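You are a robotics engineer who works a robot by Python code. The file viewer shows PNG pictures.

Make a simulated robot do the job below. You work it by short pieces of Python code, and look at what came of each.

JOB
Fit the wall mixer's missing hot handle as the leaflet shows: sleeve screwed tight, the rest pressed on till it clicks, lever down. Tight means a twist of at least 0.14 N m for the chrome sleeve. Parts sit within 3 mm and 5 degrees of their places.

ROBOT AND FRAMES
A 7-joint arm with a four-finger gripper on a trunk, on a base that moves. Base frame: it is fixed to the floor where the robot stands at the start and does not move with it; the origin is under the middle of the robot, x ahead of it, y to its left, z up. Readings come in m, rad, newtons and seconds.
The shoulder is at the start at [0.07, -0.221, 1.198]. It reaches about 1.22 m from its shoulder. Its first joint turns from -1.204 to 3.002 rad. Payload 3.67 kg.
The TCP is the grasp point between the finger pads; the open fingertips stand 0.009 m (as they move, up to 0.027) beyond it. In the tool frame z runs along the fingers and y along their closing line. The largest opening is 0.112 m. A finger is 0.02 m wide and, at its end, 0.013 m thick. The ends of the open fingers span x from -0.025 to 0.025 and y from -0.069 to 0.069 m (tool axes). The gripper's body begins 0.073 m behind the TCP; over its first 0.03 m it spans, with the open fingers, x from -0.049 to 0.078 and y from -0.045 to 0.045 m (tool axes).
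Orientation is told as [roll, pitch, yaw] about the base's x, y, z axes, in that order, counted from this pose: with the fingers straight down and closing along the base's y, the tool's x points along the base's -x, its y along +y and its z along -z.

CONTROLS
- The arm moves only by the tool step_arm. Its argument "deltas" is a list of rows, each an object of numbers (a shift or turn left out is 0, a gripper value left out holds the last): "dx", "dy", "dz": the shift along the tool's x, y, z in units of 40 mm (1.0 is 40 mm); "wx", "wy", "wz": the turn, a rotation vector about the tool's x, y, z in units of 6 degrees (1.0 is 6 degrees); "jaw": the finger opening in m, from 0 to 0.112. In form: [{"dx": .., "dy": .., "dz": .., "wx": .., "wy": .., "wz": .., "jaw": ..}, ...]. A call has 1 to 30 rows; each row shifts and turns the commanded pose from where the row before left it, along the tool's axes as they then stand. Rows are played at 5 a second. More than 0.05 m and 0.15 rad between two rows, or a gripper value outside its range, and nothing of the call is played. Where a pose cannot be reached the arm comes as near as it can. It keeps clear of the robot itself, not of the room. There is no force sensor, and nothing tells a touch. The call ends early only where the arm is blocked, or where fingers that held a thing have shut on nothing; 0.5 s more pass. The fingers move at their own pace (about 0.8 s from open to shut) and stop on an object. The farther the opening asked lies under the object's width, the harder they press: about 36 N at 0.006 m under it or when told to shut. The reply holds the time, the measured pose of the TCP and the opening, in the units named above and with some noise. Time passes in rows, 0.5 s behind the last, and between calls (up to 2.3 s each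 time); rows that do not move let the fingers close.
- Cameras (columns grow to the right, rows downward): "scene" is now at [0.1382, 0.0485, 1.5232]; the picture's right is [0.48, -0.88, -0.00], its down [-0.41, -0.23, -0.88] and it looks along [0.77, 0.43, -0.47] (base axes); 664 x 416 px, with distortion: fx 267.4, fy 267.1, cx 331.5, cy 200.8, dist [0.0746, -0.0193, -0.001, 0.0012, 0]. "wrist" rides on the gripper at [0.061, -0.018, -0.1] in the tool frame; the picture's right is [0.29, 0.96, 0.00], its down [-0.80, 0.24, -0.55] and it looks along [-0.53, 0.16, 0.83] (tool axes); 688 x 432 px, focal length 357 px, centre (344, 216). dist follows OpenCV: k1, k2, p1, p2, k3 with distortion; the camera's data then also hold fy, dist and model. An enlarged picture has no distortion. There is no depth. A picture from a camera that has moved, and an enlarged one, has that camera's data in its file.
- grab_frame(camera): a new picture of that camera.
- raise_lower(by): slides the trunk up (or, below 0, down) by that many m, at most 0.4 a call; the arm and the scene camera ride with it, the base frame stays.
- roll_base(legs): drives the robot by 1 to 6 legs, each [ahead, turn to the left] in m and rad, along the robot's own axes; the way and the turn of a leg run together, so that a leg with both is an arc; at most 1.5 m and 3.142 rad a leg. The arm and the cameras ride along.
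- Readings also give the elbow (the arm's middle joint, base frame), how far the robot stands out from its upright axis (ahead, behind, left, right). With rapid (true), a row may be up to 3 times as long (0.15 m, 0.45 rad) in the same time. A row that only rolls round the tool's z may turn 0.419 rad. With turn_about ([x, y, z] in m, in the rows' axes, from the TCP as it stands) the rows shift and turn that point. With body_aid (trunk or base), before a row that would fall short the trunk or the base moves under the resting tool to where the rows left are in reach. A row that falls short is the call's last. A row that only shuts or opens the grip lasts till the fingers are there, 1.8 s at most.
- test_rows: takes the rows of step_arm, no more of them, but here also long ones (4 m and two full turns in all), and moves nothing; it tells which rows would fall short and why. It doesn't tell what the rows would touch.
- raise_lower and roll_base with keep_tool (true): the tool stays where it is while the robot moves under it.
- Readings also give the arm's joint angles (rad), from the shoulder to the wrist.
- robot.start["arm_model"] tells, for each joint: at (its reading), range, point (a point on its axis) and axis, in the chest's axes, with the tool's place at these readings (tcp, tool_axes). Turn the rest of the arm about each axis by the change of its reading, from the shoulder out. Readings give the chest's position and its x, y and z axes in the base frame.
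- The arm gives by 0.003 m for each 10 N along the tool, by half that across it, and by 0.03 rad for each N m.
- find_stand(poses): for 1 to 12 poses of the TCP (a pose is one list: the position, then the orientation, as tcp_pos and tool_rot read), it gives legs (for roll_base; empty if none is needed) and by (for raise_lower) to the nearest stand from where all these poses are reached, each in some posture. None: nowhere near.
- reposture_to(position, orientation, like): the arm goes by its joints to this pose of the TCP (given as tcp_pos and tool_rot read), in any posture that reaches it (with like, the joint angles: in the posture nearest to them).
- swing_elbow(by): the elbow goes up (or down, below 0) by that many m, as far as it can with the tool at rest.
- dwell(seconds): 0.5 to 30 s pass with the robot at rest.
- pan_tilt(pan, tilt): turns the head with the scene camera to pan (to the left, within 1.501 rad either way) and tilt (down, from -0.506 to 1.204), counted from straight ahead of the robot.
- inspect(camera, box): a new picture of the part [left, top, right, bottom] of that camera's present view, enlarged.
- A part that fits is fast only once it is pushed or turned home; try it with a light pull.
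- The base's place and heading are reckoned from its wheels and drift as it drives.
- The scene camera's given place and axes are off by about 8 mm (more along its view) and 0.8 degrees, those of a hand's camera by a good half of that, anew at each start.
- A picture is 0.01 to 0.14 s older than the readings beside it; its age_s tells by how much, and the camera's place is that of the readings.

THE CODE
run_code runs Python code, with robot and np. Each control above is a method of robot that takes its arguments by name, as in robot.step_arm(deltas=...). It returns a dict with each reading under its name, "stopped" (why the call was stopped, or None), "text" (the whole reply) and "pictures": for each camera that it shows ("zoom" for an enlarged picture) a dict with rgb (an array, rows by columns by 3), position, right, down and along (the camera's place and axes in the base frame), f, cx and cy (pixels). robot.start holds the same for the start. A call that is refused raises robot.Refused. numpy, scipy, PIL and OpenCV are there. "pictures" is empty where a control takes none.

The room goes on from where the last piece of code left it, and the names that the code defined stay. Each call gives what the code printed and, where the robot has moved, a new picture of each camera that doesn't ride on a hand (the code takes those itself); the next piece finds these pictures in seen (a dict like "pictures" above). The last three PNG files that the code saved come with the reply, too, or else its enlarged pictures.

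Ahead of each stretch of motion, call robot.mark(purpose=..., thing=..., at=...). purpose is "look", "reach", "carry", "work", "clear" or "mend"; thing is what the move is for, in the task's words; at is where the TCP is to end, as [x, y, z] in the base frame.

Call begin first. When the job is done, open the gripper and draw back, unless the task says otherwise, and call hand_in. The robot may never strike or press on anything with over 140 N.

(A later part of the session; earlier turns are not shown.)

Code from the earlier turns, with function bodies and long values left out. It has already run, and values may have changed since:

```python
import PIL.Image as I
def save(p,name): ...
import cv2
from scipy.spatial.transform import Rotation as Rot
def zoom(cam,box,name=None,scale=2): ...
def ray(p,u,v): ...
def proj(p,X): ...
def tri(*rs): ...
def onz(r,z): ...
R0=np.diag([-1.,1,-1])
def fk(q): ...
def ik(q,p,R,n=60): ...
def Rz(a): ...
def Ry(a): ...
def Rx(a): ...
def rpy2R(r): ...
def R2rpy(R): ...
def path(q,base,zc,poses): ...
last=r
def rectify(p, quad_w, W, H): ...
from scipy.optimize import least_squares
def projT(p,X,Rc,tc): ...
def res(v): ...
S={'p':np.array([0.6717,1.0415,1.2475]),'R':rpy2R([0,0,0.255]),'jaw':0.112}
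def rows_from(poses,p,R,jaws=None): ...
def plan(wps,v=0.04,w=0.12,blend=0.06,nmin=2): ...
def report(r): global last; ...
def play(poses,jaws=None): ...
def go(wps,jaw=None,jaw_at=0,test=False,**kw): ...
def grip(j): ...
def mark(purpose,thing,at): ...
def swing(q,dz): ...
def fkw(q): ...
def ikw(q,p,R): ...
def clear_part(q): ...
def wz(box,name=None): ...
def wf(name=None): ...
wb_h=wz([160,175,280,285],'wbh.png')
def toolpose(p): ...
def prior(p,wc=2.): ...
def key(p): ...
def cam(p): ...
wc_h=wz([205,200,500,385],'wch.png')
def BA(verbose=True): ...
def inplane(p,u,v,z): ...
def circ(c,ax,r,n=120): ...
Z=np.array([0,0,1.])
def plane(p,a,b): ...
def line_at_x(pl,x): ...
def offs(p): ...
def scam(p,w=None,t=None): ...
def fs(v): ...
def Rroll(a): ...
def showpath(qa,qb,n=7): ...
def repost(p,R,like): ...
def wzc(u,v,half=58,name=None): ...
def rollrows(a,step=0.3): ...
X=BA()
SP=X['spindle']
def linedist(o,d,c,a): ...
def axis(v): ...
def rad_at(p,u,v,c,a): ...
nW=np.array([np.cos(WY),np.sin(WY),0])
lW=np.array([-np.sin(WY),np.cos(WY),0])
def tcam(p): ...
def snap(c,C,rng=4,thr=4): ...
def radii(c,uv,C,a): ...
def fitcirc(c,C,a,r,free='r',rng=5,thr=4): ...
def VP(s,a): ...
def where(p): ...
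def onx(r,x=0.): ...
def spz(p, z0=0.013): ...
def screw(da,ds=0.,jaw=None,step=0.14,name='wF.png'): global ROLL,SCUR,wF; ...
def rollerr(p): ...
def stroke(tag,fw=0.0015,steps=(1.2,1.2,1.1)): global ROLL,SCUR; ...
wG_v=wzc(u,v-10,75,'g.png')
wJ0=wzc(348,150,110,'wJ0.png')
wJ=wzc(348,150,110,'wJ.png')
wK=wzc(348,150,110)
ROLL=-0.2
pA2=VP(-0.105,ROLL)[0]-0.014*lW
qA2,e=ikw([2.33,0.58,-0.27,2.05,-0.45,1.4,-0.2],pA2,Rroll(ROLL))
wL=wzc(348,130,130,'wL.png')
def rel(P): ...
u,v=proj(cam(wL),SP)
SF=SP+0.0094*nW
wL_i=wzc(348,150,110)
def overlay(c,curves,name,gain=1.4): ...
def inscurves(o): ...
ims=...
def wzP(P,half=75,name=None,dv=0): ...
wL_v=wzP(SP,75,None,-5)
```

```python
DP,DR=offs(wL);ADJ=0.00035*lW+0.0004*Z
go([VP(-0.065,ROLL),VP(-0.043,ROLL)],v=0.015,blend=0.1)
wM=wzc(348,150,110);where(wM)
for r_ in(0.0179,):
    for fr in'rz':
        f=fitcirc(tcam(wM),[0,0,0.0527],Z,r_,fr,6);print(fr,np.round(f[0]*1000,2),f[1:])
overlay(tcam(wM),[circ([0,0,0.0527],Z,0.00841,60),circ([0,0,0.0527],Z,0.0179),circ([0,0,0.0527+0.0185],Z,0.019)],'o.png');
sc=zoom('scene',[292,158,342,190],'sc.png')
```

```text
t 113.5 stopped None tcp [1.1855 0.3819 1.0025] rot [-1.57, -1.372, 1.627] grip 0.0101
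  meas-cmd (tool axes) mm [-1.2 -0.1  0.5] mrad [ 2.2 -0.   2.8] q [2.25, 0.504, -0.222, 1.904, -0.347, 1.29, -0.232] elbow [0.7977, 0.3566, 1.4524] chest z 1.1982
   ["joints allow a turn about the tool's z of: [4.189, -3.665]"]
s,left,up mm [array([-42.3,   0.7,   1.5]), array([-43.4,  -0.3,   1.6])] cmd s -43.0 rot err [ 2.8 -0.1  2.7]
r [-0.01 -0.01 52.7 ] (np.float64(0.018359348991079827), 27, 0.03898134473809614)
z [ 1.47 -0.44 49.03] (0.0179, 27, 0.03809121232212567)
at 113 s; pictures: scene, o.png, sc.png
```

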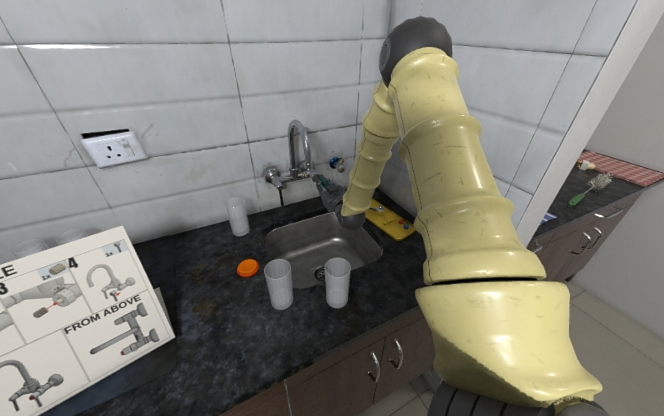

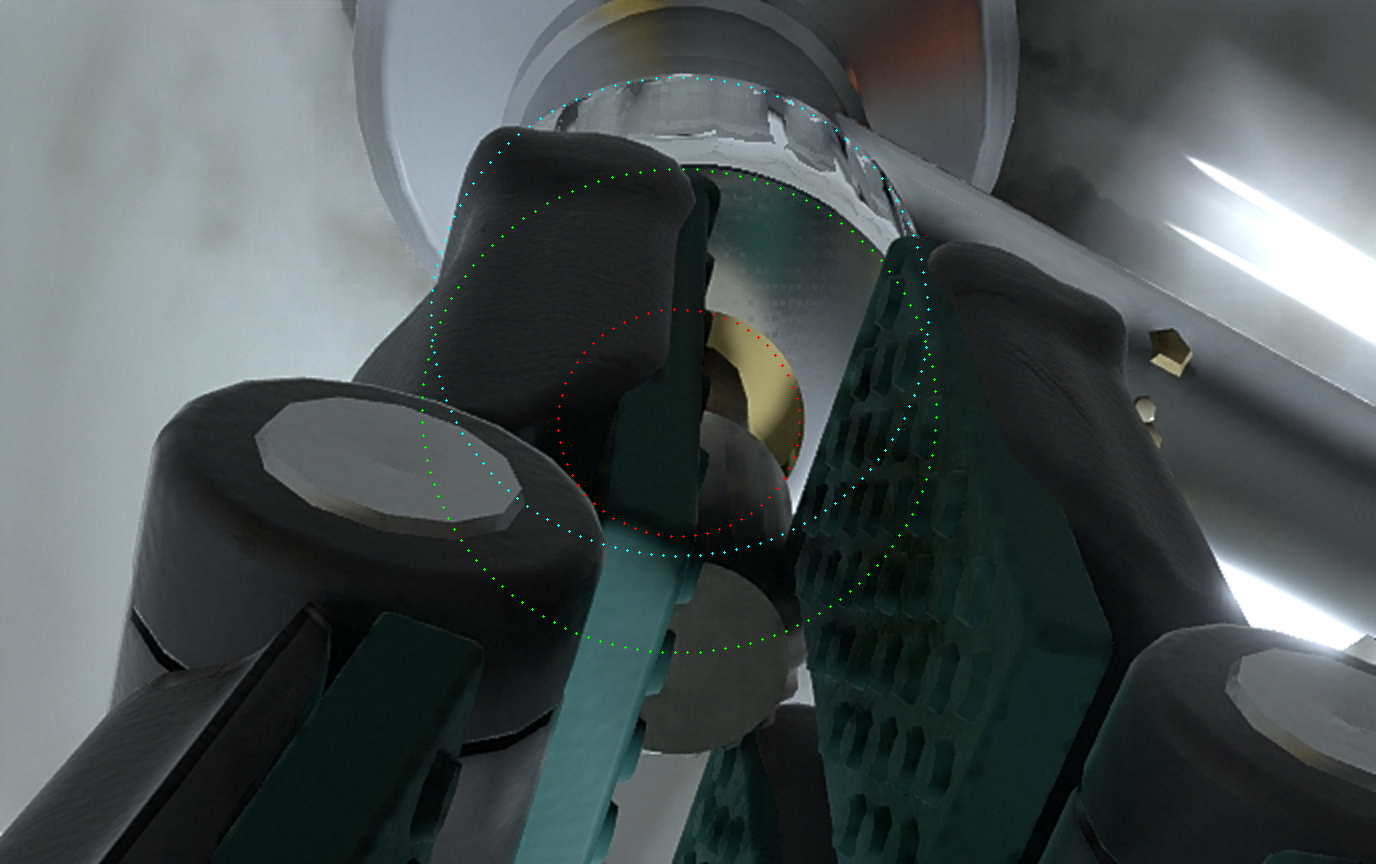

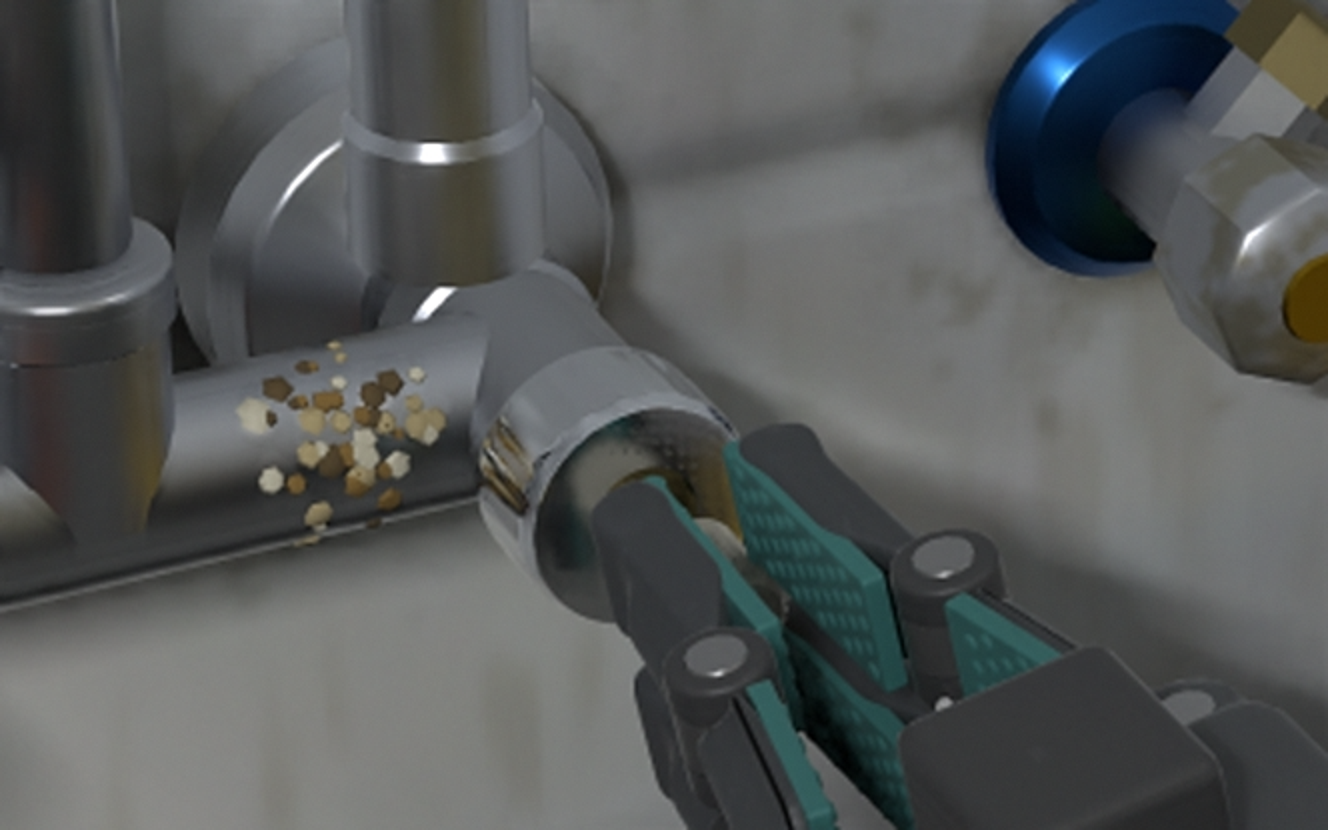

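```python
ADJ=0.00035*lW+0.0001*Z
def zfit(p,r,z0,xy=(0,0),sel=None,rng=8,thr=2):
    c=tcam(p);C=np.array([xy[0],xy[1],z0])
    for it in range(3):
        uv=snap(c,circ(C,Z,r,240),rng if it==0 else 3,thr)
        if sel:uv=uv[sel(uv*2,proj(c,C)*2)]
        s=least_squares(lambda v:1000*(radii(c,uv,C+[0,0,v[0]],Z)-r),[0],loss='cauchy',f_scale=0.1,x_scale=0.001);C=C+[0,0,s.x[0]]
    return round(float(C[2]*1000),2),len(uv)
selS=lambda uv,c:(uv[:,0]>730)&(uv[:,0]<850)&(uv[:,1]<c[1])
selI=lambda uv,c:(uv[:,0]>705)
print(zfit(wM,0.0179,0.0527,sel=selS),zfit(wM,0.0063,0.0193,sel=selI,rng=3))
mark('work','splined insert',VP(-0.026,0)[0])
go([VP(-0.028,ROLL)],v=0.003)
wN=wzc(348,150,110,'wN.png');where(wN)
print(zfit(wN,0.0179,0.0385,sel=selS),zfit(wN,0.0063,0.0193,sel=selI,rng=4))
sc=zoom('scene',[292,158,342,190],'sc.png')
```

```text
(54.51, 19) (18.95, 78)
t 115.1 stopped None tcp [1.1987 0.3817 0.9997] rot [-1.555, -1.373, 1.614] grip 0.0101
  meas-cmd (tool axes) mm [ 1.5 -0.6 -1.3] mrad [-0.   2.5  3.8] q [2.239, 0.499, -0.213, 1.871, -0.34, 1.264, -0.225] elbow [0.8023, 0.3626, 1.4516] chest z 1.1982
   ["joints allow a turn about the tool's z of: [4.189, -3.665]"]
s,left,up mm [array([-29.2,  -0.3,  -1.3]), array([-28.5,   1.2,   1.9])] cmd s -28.0 rot err [1.2 2.2 1.9]
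(41.31, 17) (18.94, 79)
at 115 s; pictures: scene, wN.png, sc.png
```

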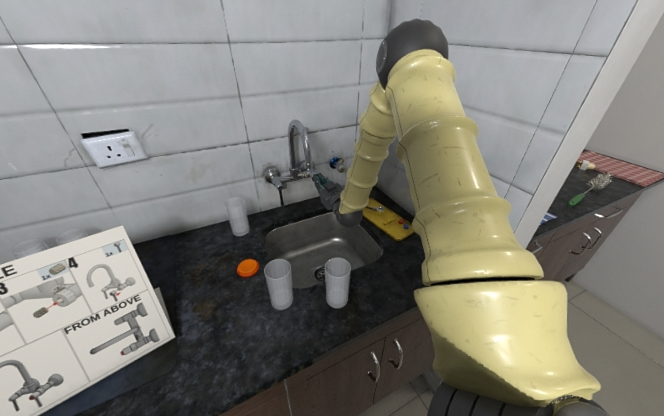

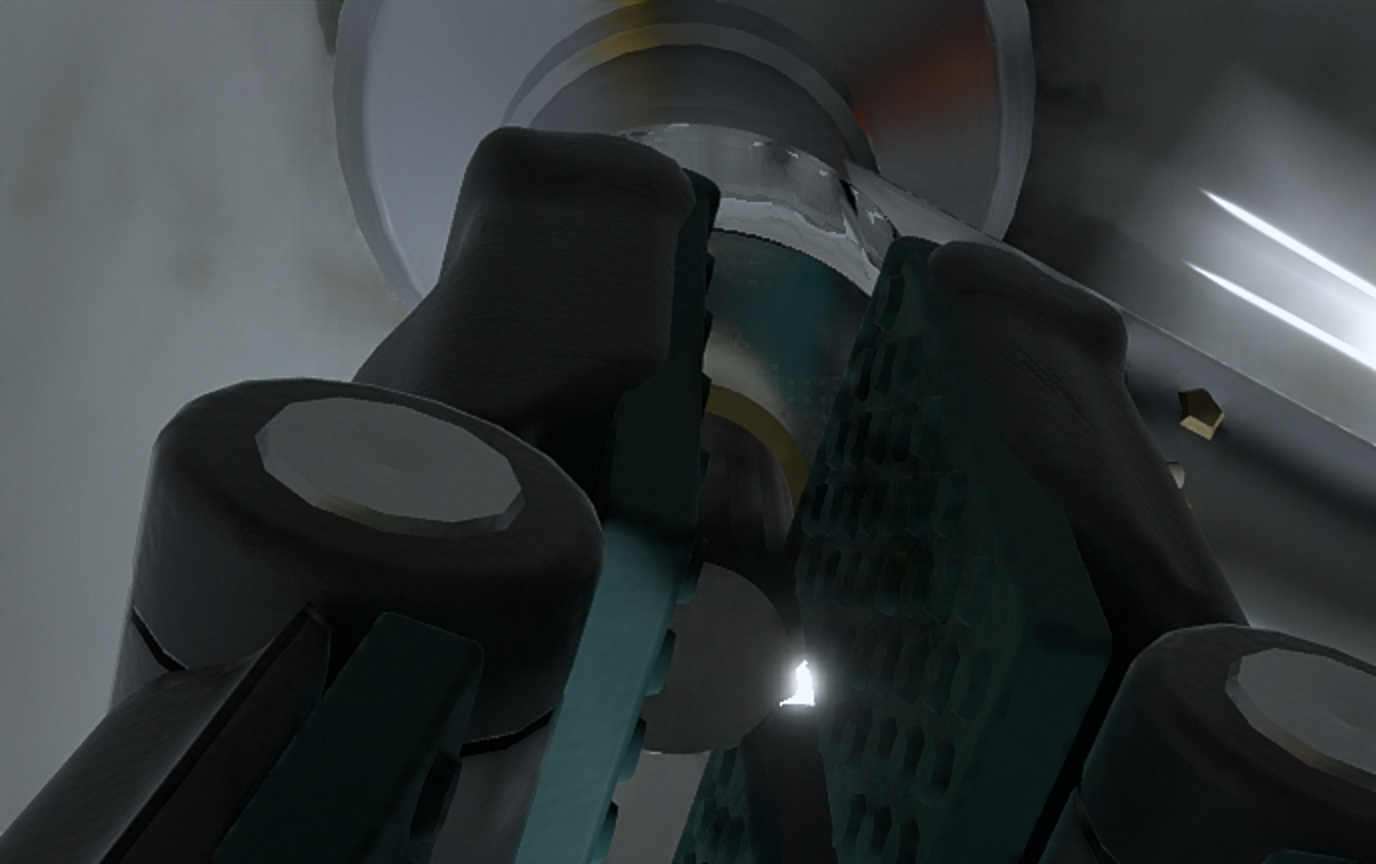

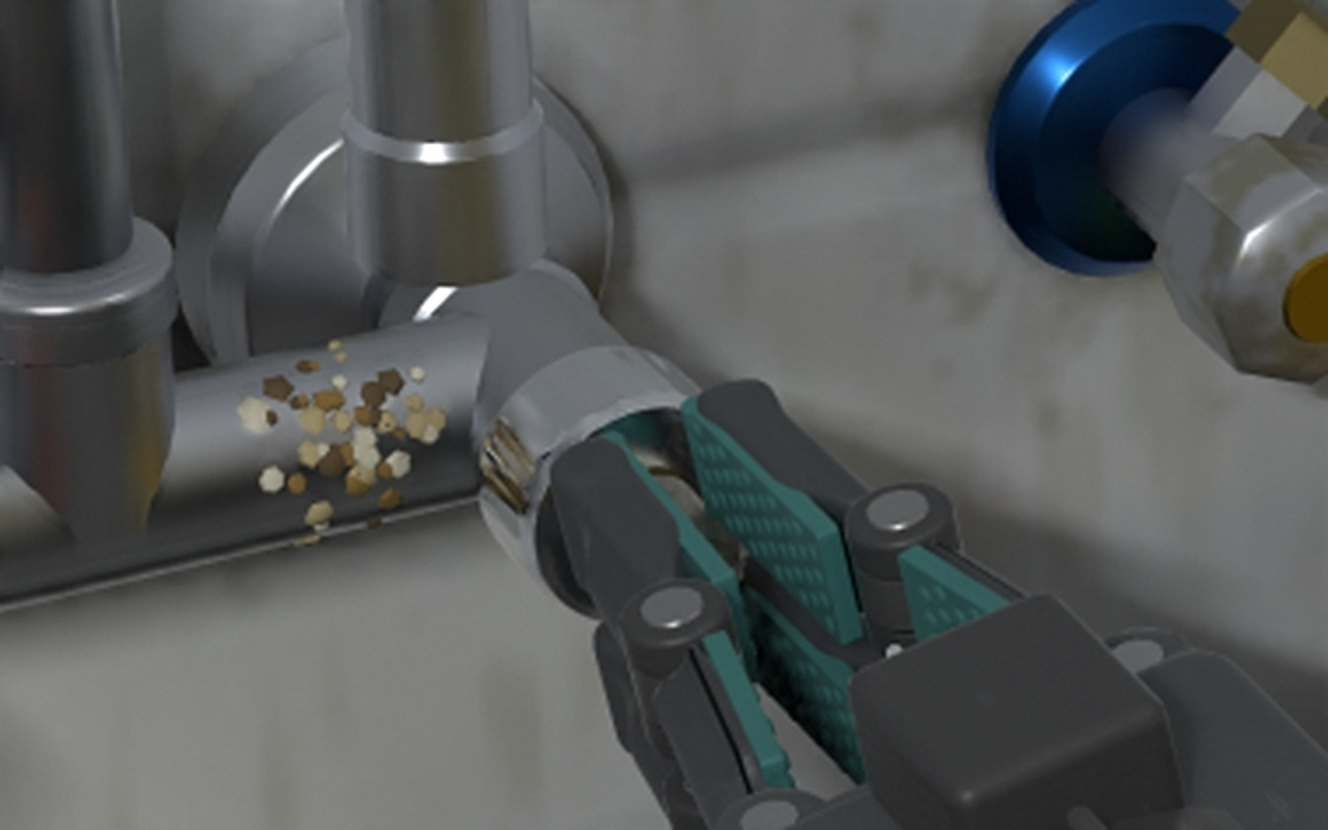

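```python
go([VP(-0.020,ROLL)],v=0.002)
wO=wzc(348,150,110,'wO.png');where(wO)
print(zfit(wO,0.0179,0.037,sel=selS),zfit(wO,0.0063,0.0185,sel=selI,rng=6))
sc=zoom('scene',[292,158,342,190],'sc.png')
```

```text
t 116.4 stopped None tcp [1.2046 0.3828 1.0026] rot [-1.555, -1.373, 1.614] grip 0.0101
  meas-cmd (tool axes) mm [-1.5 -0.5 -3.4] mrad [-0.   2.5  3.8] q [2.232, 0.497, -0.208, 1.855, -0.34, 1.253, -0.222] elbow [0.8025, 0.3615, 1.4487] chest z 1.1972
   ["joints allow a turn about the tool's z of: [4.189, -3.84]"]
s,left,up mm [array([-23.2,   0.4,   1.6]), array([-23.9,   0.9,   2. ])] cmd s -20.0 rot err [0.5 1.9 2.6]
(34.99, 17) (18.92, 84)
at 116 s; pictures: scene, wO.png, sc.png
```

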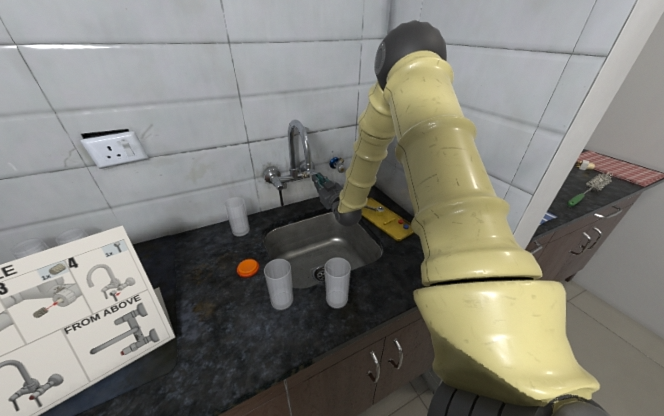

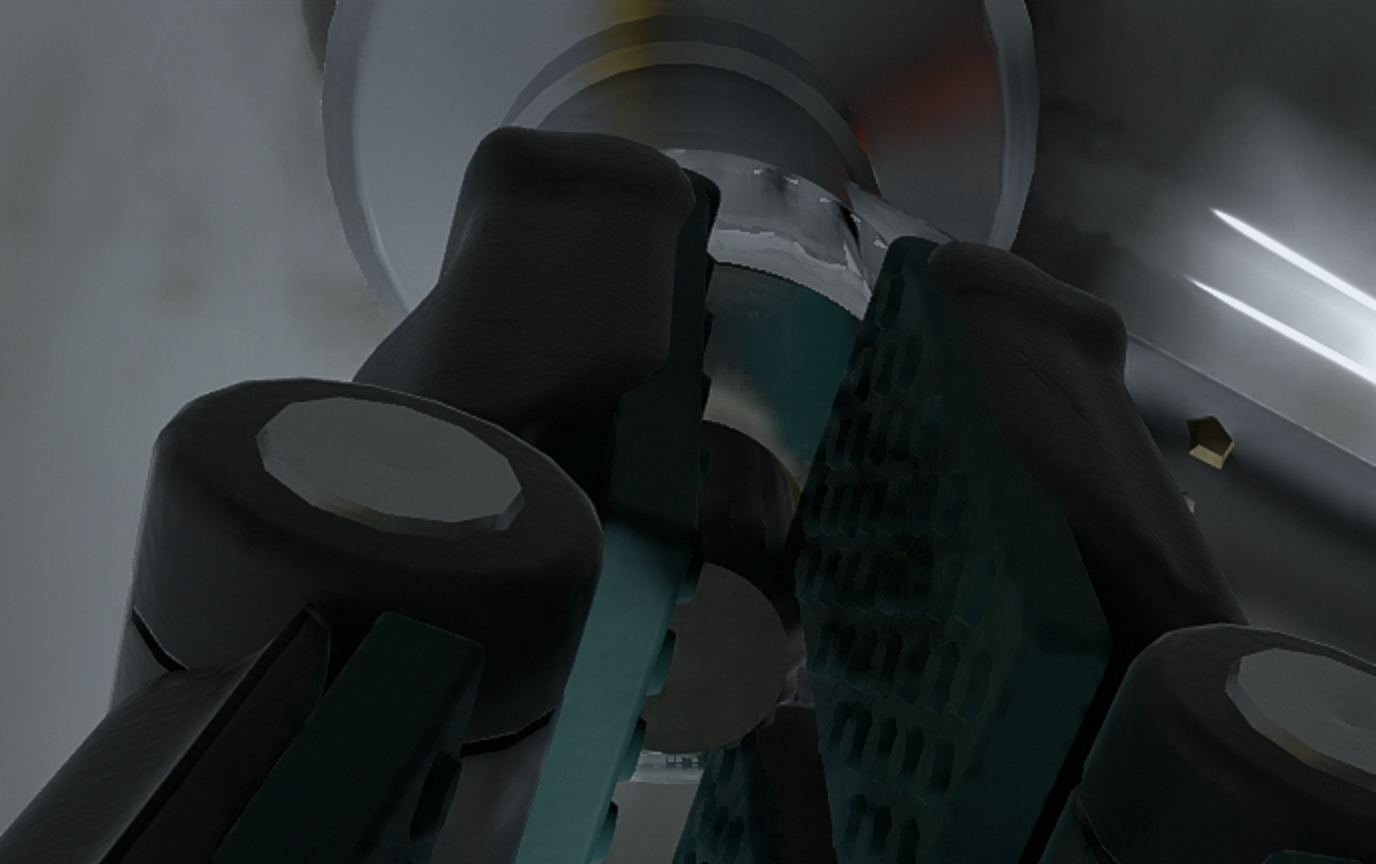

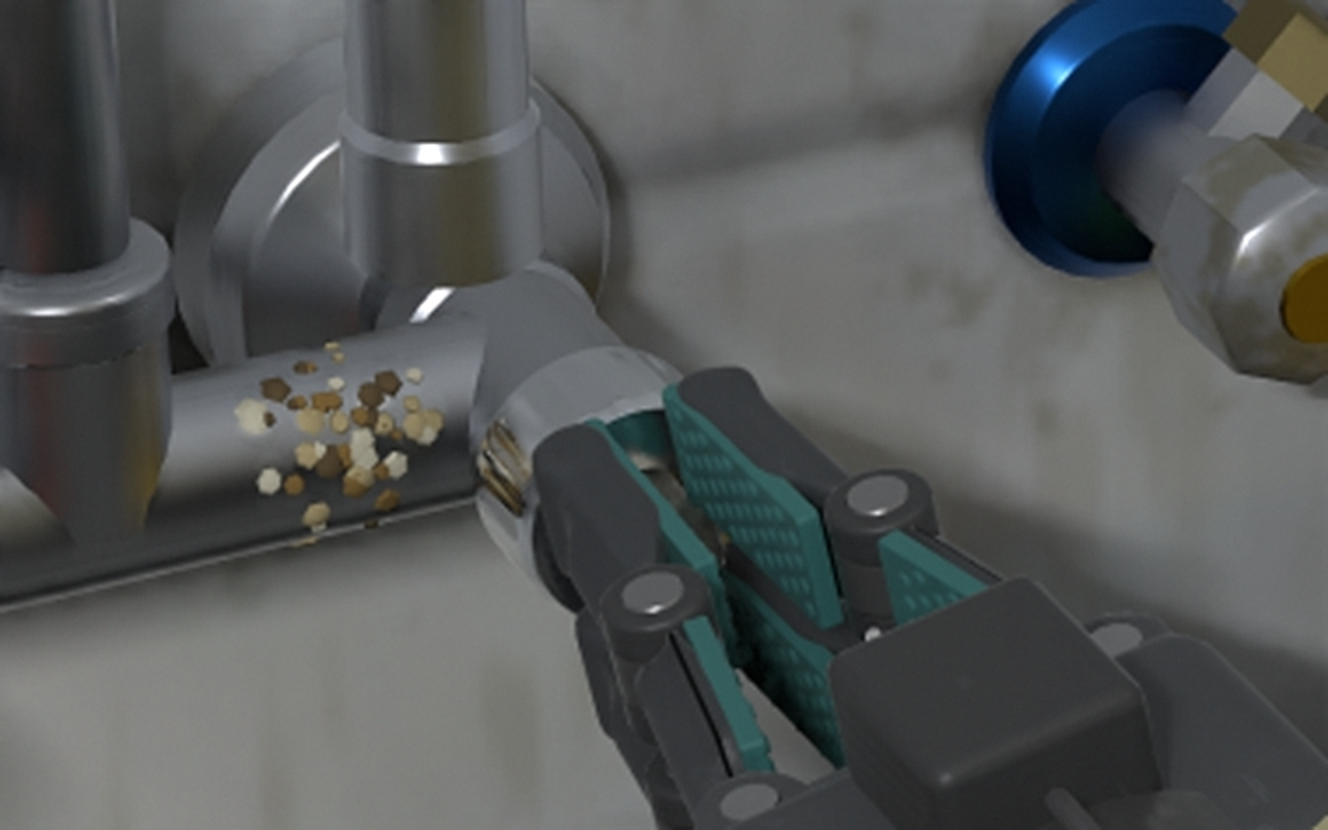

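```python
go([VP(-0.0155,ROLL)],v=0.0025)
wP=wzc(348,150,110,'wP.png');where(wP)
print(zfit(wP,0.0179,0.035,sel=selS),zfit(wP,0.0063,0.0185,sel=selI,rng=6))
```

```text
t 117.0 stopped None tcp [1.2046 0.3828 1.0025] rot [-1.555, -1.371, 1.613] grip 0.0101
  meas-cmd (tool axes) mm [-1.4 -0.5 -7.9] mrad [1.  2.8 1.8] q [2.229, 0.497, -0.208, 1.852, -0.339, 1.251, -0.22] elbow [0.8011, 0.363, 1.4476] chest z 1.198
   ["joints allow a turn about the tool's z of: [4.189, -3.84]"]
s,left,up mm [array([-23.2,   0.4,   1.5]), array([-23.9,   0.9,   1.9])] cmd s -15.5 rot err [1.2 2.1 1.6]
(34.87, 17) (18.88, 82)
at 117 s; pictures: scene, wP.png
```

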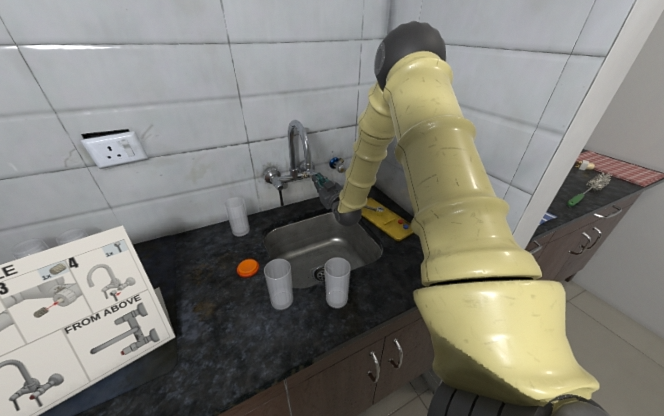

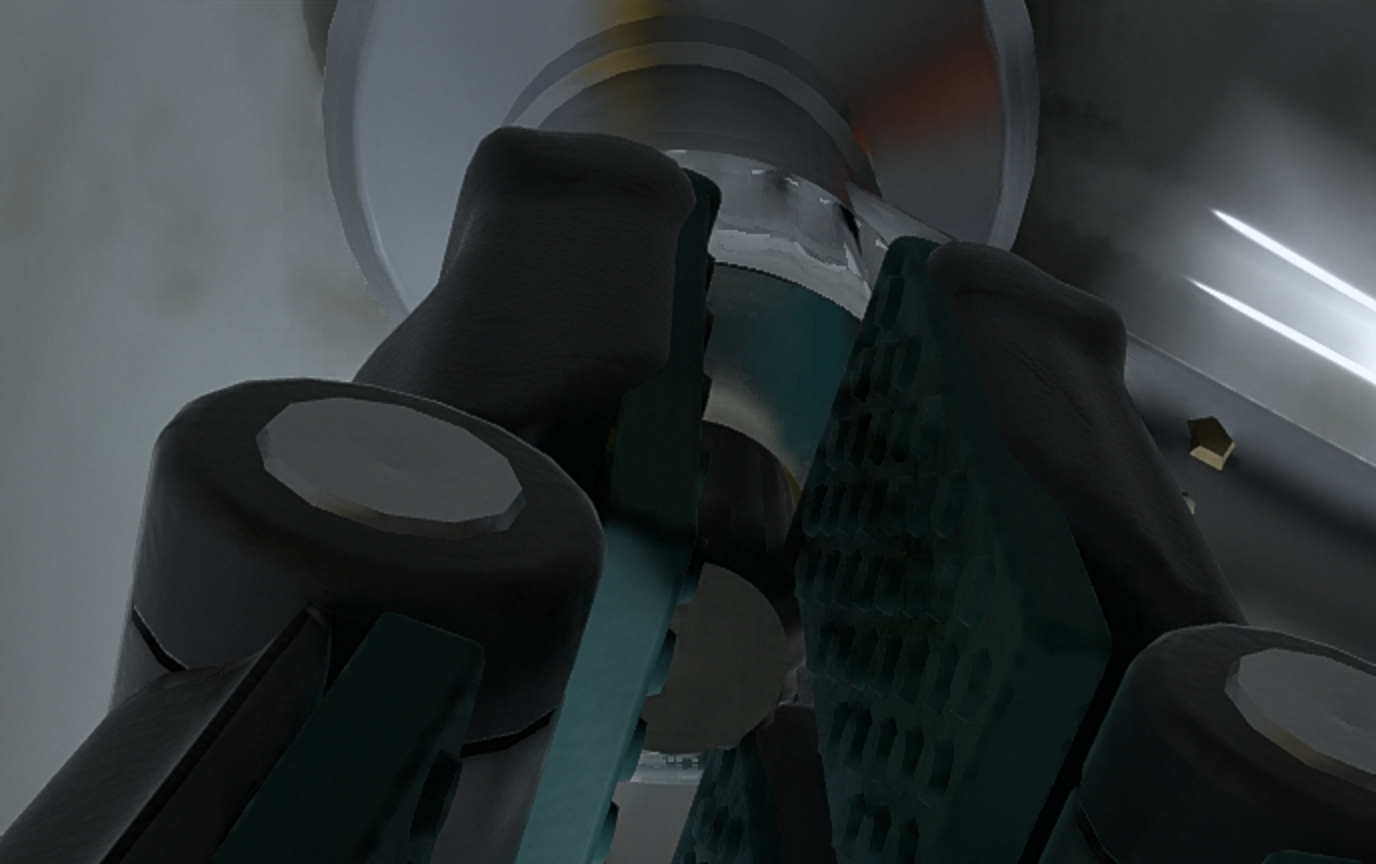

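```python
go([VP(-0.0258,ROLL)],v=0.004)
wQ=wzc(348,150,110);where(wQ)
print(zfit(wQ,0.0179,0.0355,sel=selS),zfit(wQ,0.0063,0.0185,sel=selI,rng=6))
```

```text
t 118.2 stopped None tcp [1.2046 0.3828 1.0025] rot [-1.562, -1.369, 1.618] grip 0.0101
  meas-cmd (tool axes) mm [-1.4 -0.4  2.4] mrad [ 3.1  1.8 -0.2] q [2.234, 0.497, -0.209, 1.859, -0.337, 1.258, -0.223] elbow [0.8052, 0.366, 1.4486] chest z 1.1983
   ["joints allow a turn about the tool's z of: [4.189, -3.84]"]
s,left,up mm [array([-23.2,   0.4,   1.5]), array([-23.9,   0.9,   1.9])] cmd s -25.8 rot err [3.2 1.2 0.2]
(34.79, 17) (18.91, 80)
at 118 s; pictures: scene, 209_zoom.png
```

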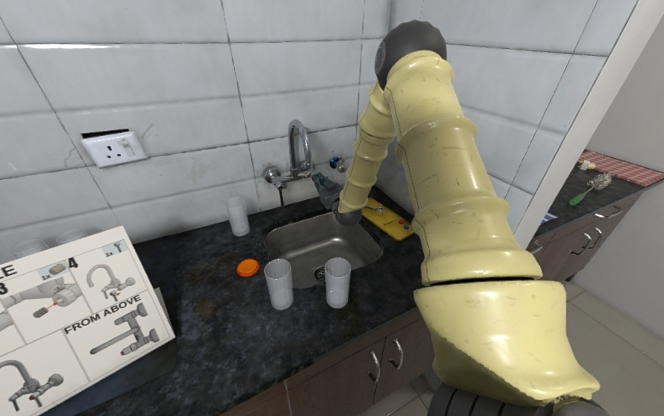

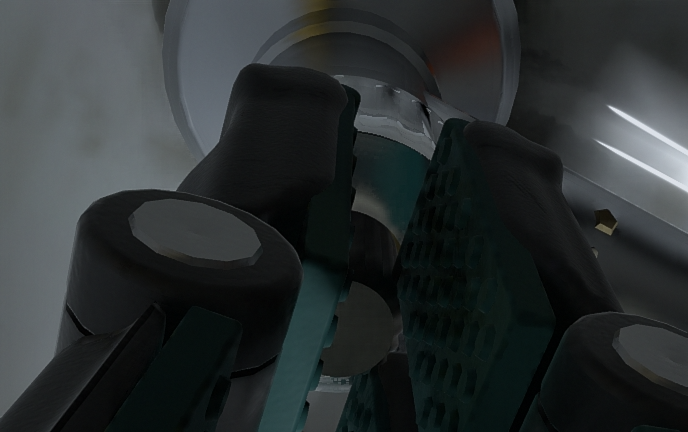

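```python
mark('clear','splined insert',VP(-0.10,0)[0])
p0=VP(-0.0245,ROLL);Sp=S['p'].copy();S['p']=p0[0].copy()
poses=[p0]+plan([VP(-0.10,ROLL)],v=0.03);S['p']=Sp
play(poses,[0.046]+[None]*(len(poses)-1))
wR=wzP(SP,75,'wR.png');where(wR)
f=fitcirc(cam(wR),SF,nW,0.0179,'r',8);print(rel(f[0]),f[1:])
f=fitcirc(cam(wR),SP-0.006*nW,nW,0.0063,'z',8);print(rel(f[0]),f[1:])
sc=zoom('scene',[292,158,342,190],'sc.png')
# lever direction from earlier views
pl=[plane(wb_h,(620,402),(838,785)),plane(wc_h,(296,512),(376,750))]
print(line_at_x(pl,1.13),line_at_x(pl,1.16))
for z in(0.860,0.864):
    a=inplane(wb_h,620,402,z);b=inplane(wb_h,838,785,z);print(a,b,np.arctan2(*(b-a)[[1,0]]),np.arctan2(*(b-X['hub'])[[1,0]]))
```

```text
t 119.9 stopped None tcp [1.1277 0.3792 1.0013] rot [-1.558, -1.373, 1.613] grip 0.0465
  meas-cmd (tool axes) mm [-0.5  0.9 -0.4] mrad [4.  2.7 3.8] q [2.295, 0.522, -0.262, 2.035, -0.37, 1.381, -0.262] elbow [0.7847, 0.3425, 1.4669] chest z 1.1995
   ["joints allow a turn about the tool's z of: [4.189, -3.316]"]
s,left,up mm [array([-100.2,    1.6,    0.3]), array([-99.9,   0.6,   1.2])] cmd s -100.0 rot err [4.1 3.7 3. ]
[ 9.4  -0.19 -0.39] (np.float64(0.01776891940043911), 111, 0.05568942172281058)
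[-8.58 -0.52 -0.95] (0.0063, 93, 0.05311823422390113)
[1.13   0.1652 0.8636] [1.16   0.1851 0.8604]
[1.1283 0.1612 0.86  ] [1.1735 0.1948 0.86  ] 0.6394060731861544 0.6349649742558878
[1.125  0.1618 0.864 ] [1.1695 0.1949 0.864 ] 0.6394060731861566 0.669308599838348
at 120 s; pictures: scene, wR.png, sc.png
```

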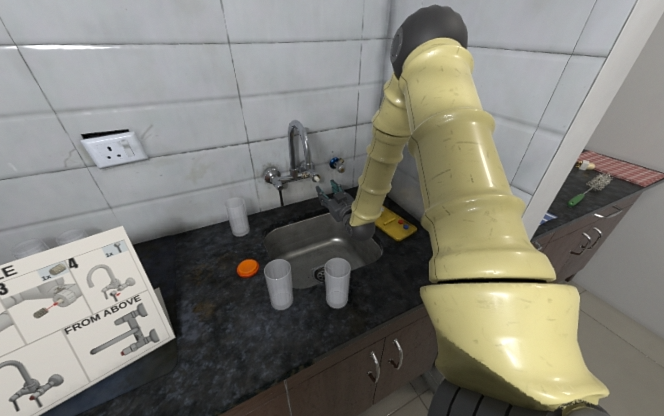

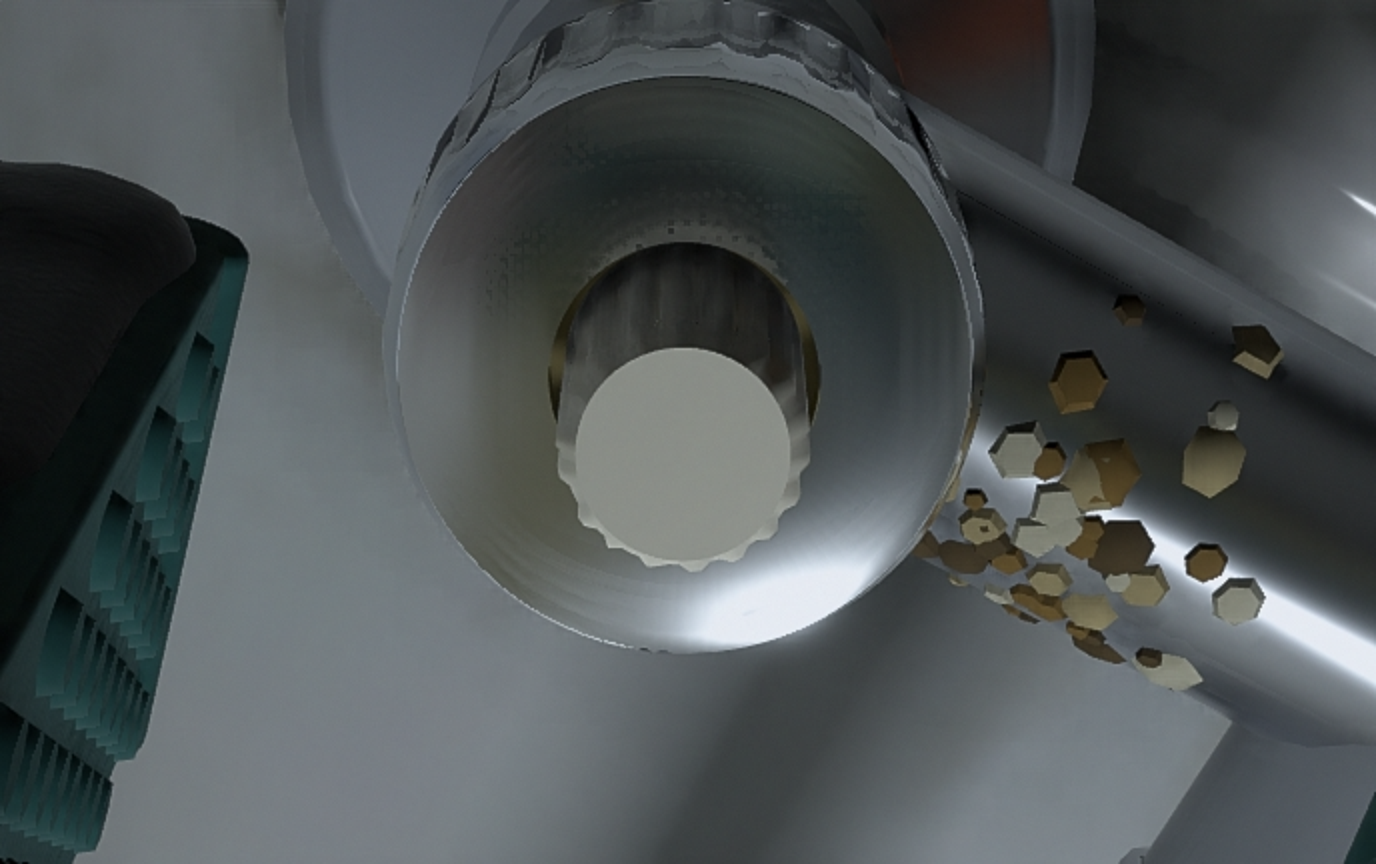

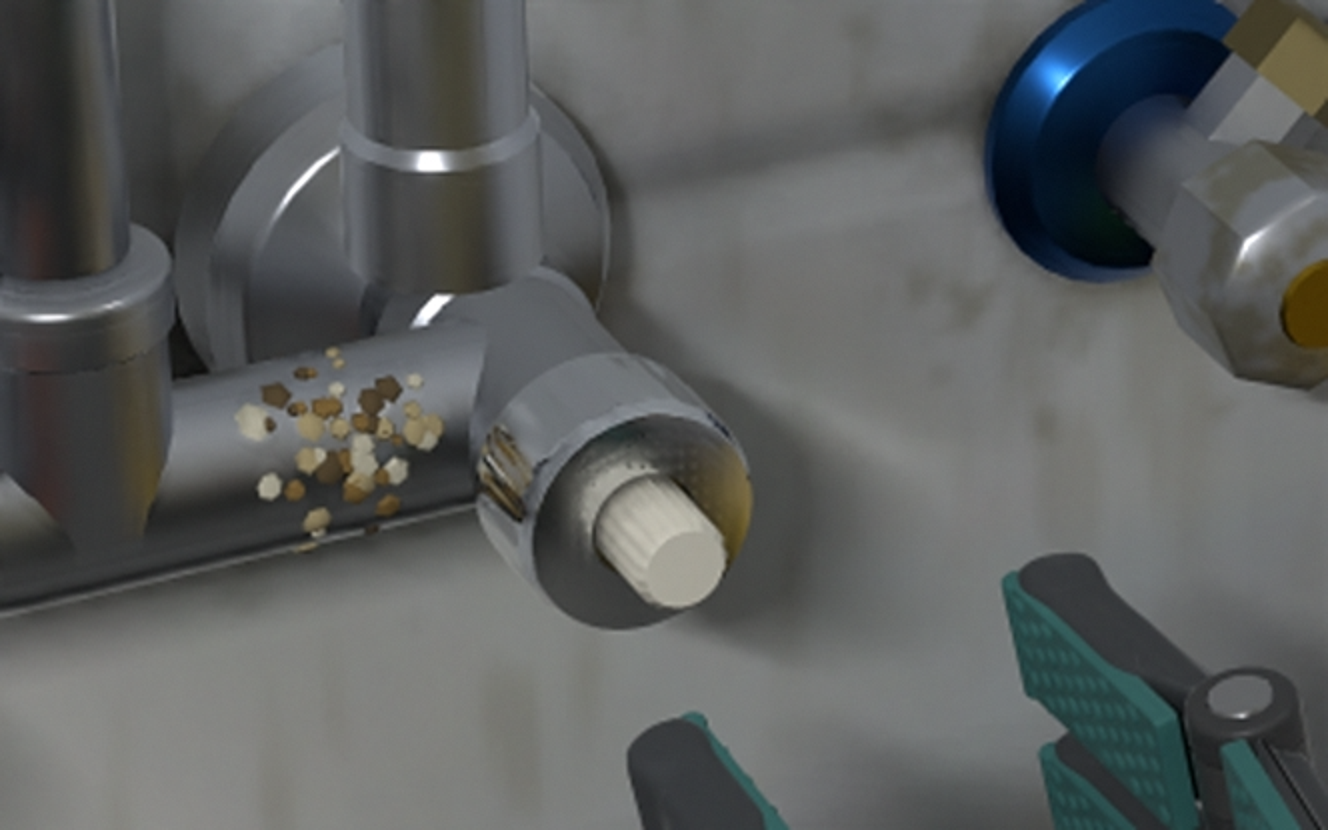

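```python
ph=np.array([1.1125,0.154,0.945]);Rh_=Rz(0.645)@R0
qH,e=ikw([2.45,0.6,-0.45,1.42,-0.3,-0.8,-0.85],ph,Rh_);print(qH,e,fkw(qH)[2][3])
qn=np.array(last['joint angles']);showpath(qn,qH)
P=np.array([fkw(qn+(qH-qn)*s)[0] for s in np.linspace(0,1,20)])
assert P[:,2].min()>0.918 and P[:,0].max()<1.2
mark('reach','lever handle',[1.1125,0.154,0.884])
repost(ph,Rh_,qH)
wS=wf('wS.png');wS_h=wzc(335,175,130,'wSh.png')
```

```text
[ 2.3681  0.675  -0.324   1.3529 -0.2729 -0.8436 -0.9202] 1.2685823424562887e-07 [0.7475 0.2674 1.4593]
   tcp [1.1264 0.3799 1.0018] dir [ 1.    0.06 -0.  ] wrist [0.905 0.368 1.002] 0.313
   tcp [1.1649 0.3406 0.9603] dir [ 0.97  0.01 -0.26] wrist [0.951 0.337 1.018] 0.295
   tcp [1.1849 0.2974 0.928 ] dir [ 0.87 -0.03 -0.5 ] wrist [0.993 0.305 1.039] 0.26
   tcp [1.187  0.2541 0.9081] dir [ 0.7  -0.07 -0.71] wrist [1.031 0.269 1.065] 0.222
   tcp [1.1733 0.2143 0.9032] dir [ 0.49 -0.08 -0.87] wrist [1.064 0.232 1.095] 0.183
   tcp [1.1471 0.1805 0.9152] dir [ 0.25 -0.06 -0.97] wrist [1.091 0.194 1.129] 0.143
   tcp [1.1125 0.154  0.945 ] dir [ 0. -0. -1.] wrist [1.112 0.154 1.166] 0.102
Traceback (most recent call last):
  File "code63", line 5, in <module>
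    assert P[:,2].min()>0.918 and P[:,0].max()<1.2
           ^^^^^^^^^^^^^^^^^^^^^^^^^^^^^^^^^^^^^^^
AssertionError
at 120 s; pictures: none, as the robot has not moved
```

```python
ph=np.array([1.105,0.158,0.985])
qH,e=ikw([2.45,0.6,-0.45,1.42,-0.3,-0.8,-0.85],ph,Rh_)
P=np.array([fkw(qn+(qH-qn)*s)[0] for s in np.linspace(0,1,20)]);print(P[:,2].min(),P[:,0].max())
assert P[:,2].min()>0.925 and P[:,0].max()<1.2
mark('reach','lever handle',[1.1125,0.154,0.884])
repost(ph,Rh_,qH)
hub0=np.array([1.1125,0.154,0.8727])
wS_h=wzP(hub0+[0.02,0.015,0],100,'wSh.png')
f=fitcirc(cam(wS_h),hub0,Z,0.0135,'r',10);print(f)
print([fitcirc(cam(p),X['hub'],Z,r_,'r',6) for p in(wb_h,wc_h) for r_ in(0.0135,0.0073)])
```

```text
0.9260902801917705 1.1866249537914315
t 124.3 stopped None tcp [1.1055 0.1571 0.9849] rot [-0.001, 0.001, 0.647] grip 0.0465
  meas-cmd (tool axes) mm [ 0.1 -1.   0.1] mrad [ 1.  1. -2.] q [2.445, 0.648, -0.361, 1.391, -0.272, -0.873, -0.918] elbow [0.7323, 0.2739, 1.4888] chest z 1.1976
(array([1.1126, 0.1553, 0.8727]), np.float64(0.01346574285600776), 120, 0.004838917954238728)
[(array([1.1134, 0.1502, 0.8727]), np.float64(0.013535211891477395), 120, 0.04875329078455216), (array([1.1132, 0.1503, 0.8727]), np.float64(0.0073249967305218525), 92, 0.05176703084451041), (array([1.1132, 0.1503, 0.8727]), np.float64(0.013545776955622296), 99, 0.06396356753359672), (array([1.1132, 0.1503, 0.8727]), np.float64(0.007394503125757271), 107, 0.06830840188467094)]
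at 124 s; pictures: scene, wSh.png
```

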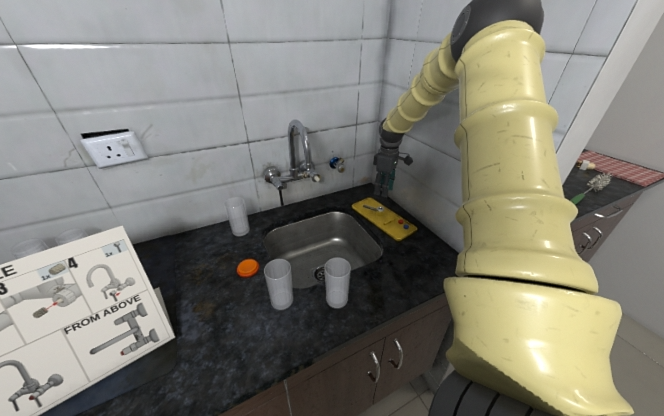

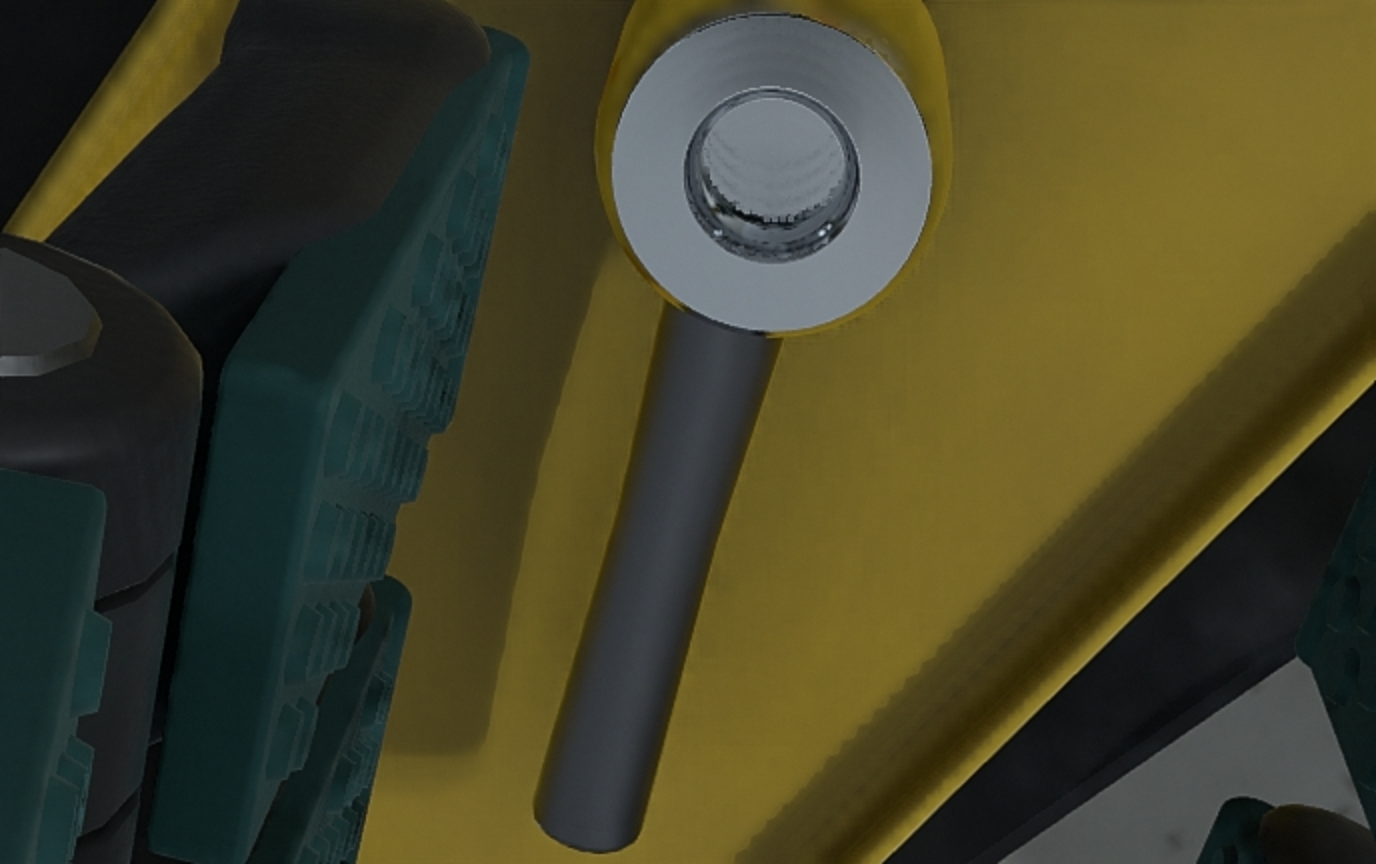

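```python
hub1=f[0] if abs(f[0][1]-0.155)<0.002 else None
hub1=fitcirc(cam(wS_h),hub0,Z,0.0135,'r',10)[0]
for z in(0.860,0.865):
    a=inplane(wS_h,722,322,z);b=inplane(wS_h,588,822,z);print(a,b,np.arctan2(*(b-a)[[1,0]]),np.arctan2(*(b-hub1)[[1,0]]))
b=inplane(wS_h,588,822,0.863);LY=float(np.arctan2(*(b-hub1)[[1,0]]))
dp,dR=offs(wS_h);print(dp,Rot.from_matrix(dR).as_rotvec())
go([(np.r_[hub1[:2]-dp[:2],0.925],dR.T@Rz(LY)@R0),(np.r_[hub1[:2]-dp[:2],0.8845],dR.T@Rz(LY)@R0)],v=0.02,blend=0.08)
wT=wzc(330,235,190,'wT.png');wT_h=wzc(348,170,110)
print(fitcirc(tcam(wT_h),[0,0,0.0118],Z,0.01352,'z',10))
```

```text
[1.1272 0.1661 0.86  ] [1.1723 0.2004 0.86  ] 0.6517315480643797 0.6472238903805685
[1.1259 0.1647 0.865 ] [1.1699 0.1983 0.865 ] 0.6517315480643808 0.643830745090745
[-0.     -0.0006 -0.0002] [-0.0014 -0.0002  0.0019]
t 126.2 stopped None tcp [1.1147 0.1561 0.8848] rot [0.001, 0.001, 0.647] grip 0.0465
  meas-cmd (tool axes) mm [-1.7 -1.1 -0.3] mrad [ 0.2  1.7 -3.6] q [2.276, 0.695, -0.288, 1.346, -0.265, -0.771, -0.923] elbow [0.7689, 0.2642, 1.4269] chest z 1.1976
   ["joints allow a turn about the tool's z of: [4.712, -2.443]"]
(array([ 0.0001, -0.0002,  0.0122]), 0.01352, 119, 0.02874241381651578)
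at 126 s; pictures: scene, wT.png
```

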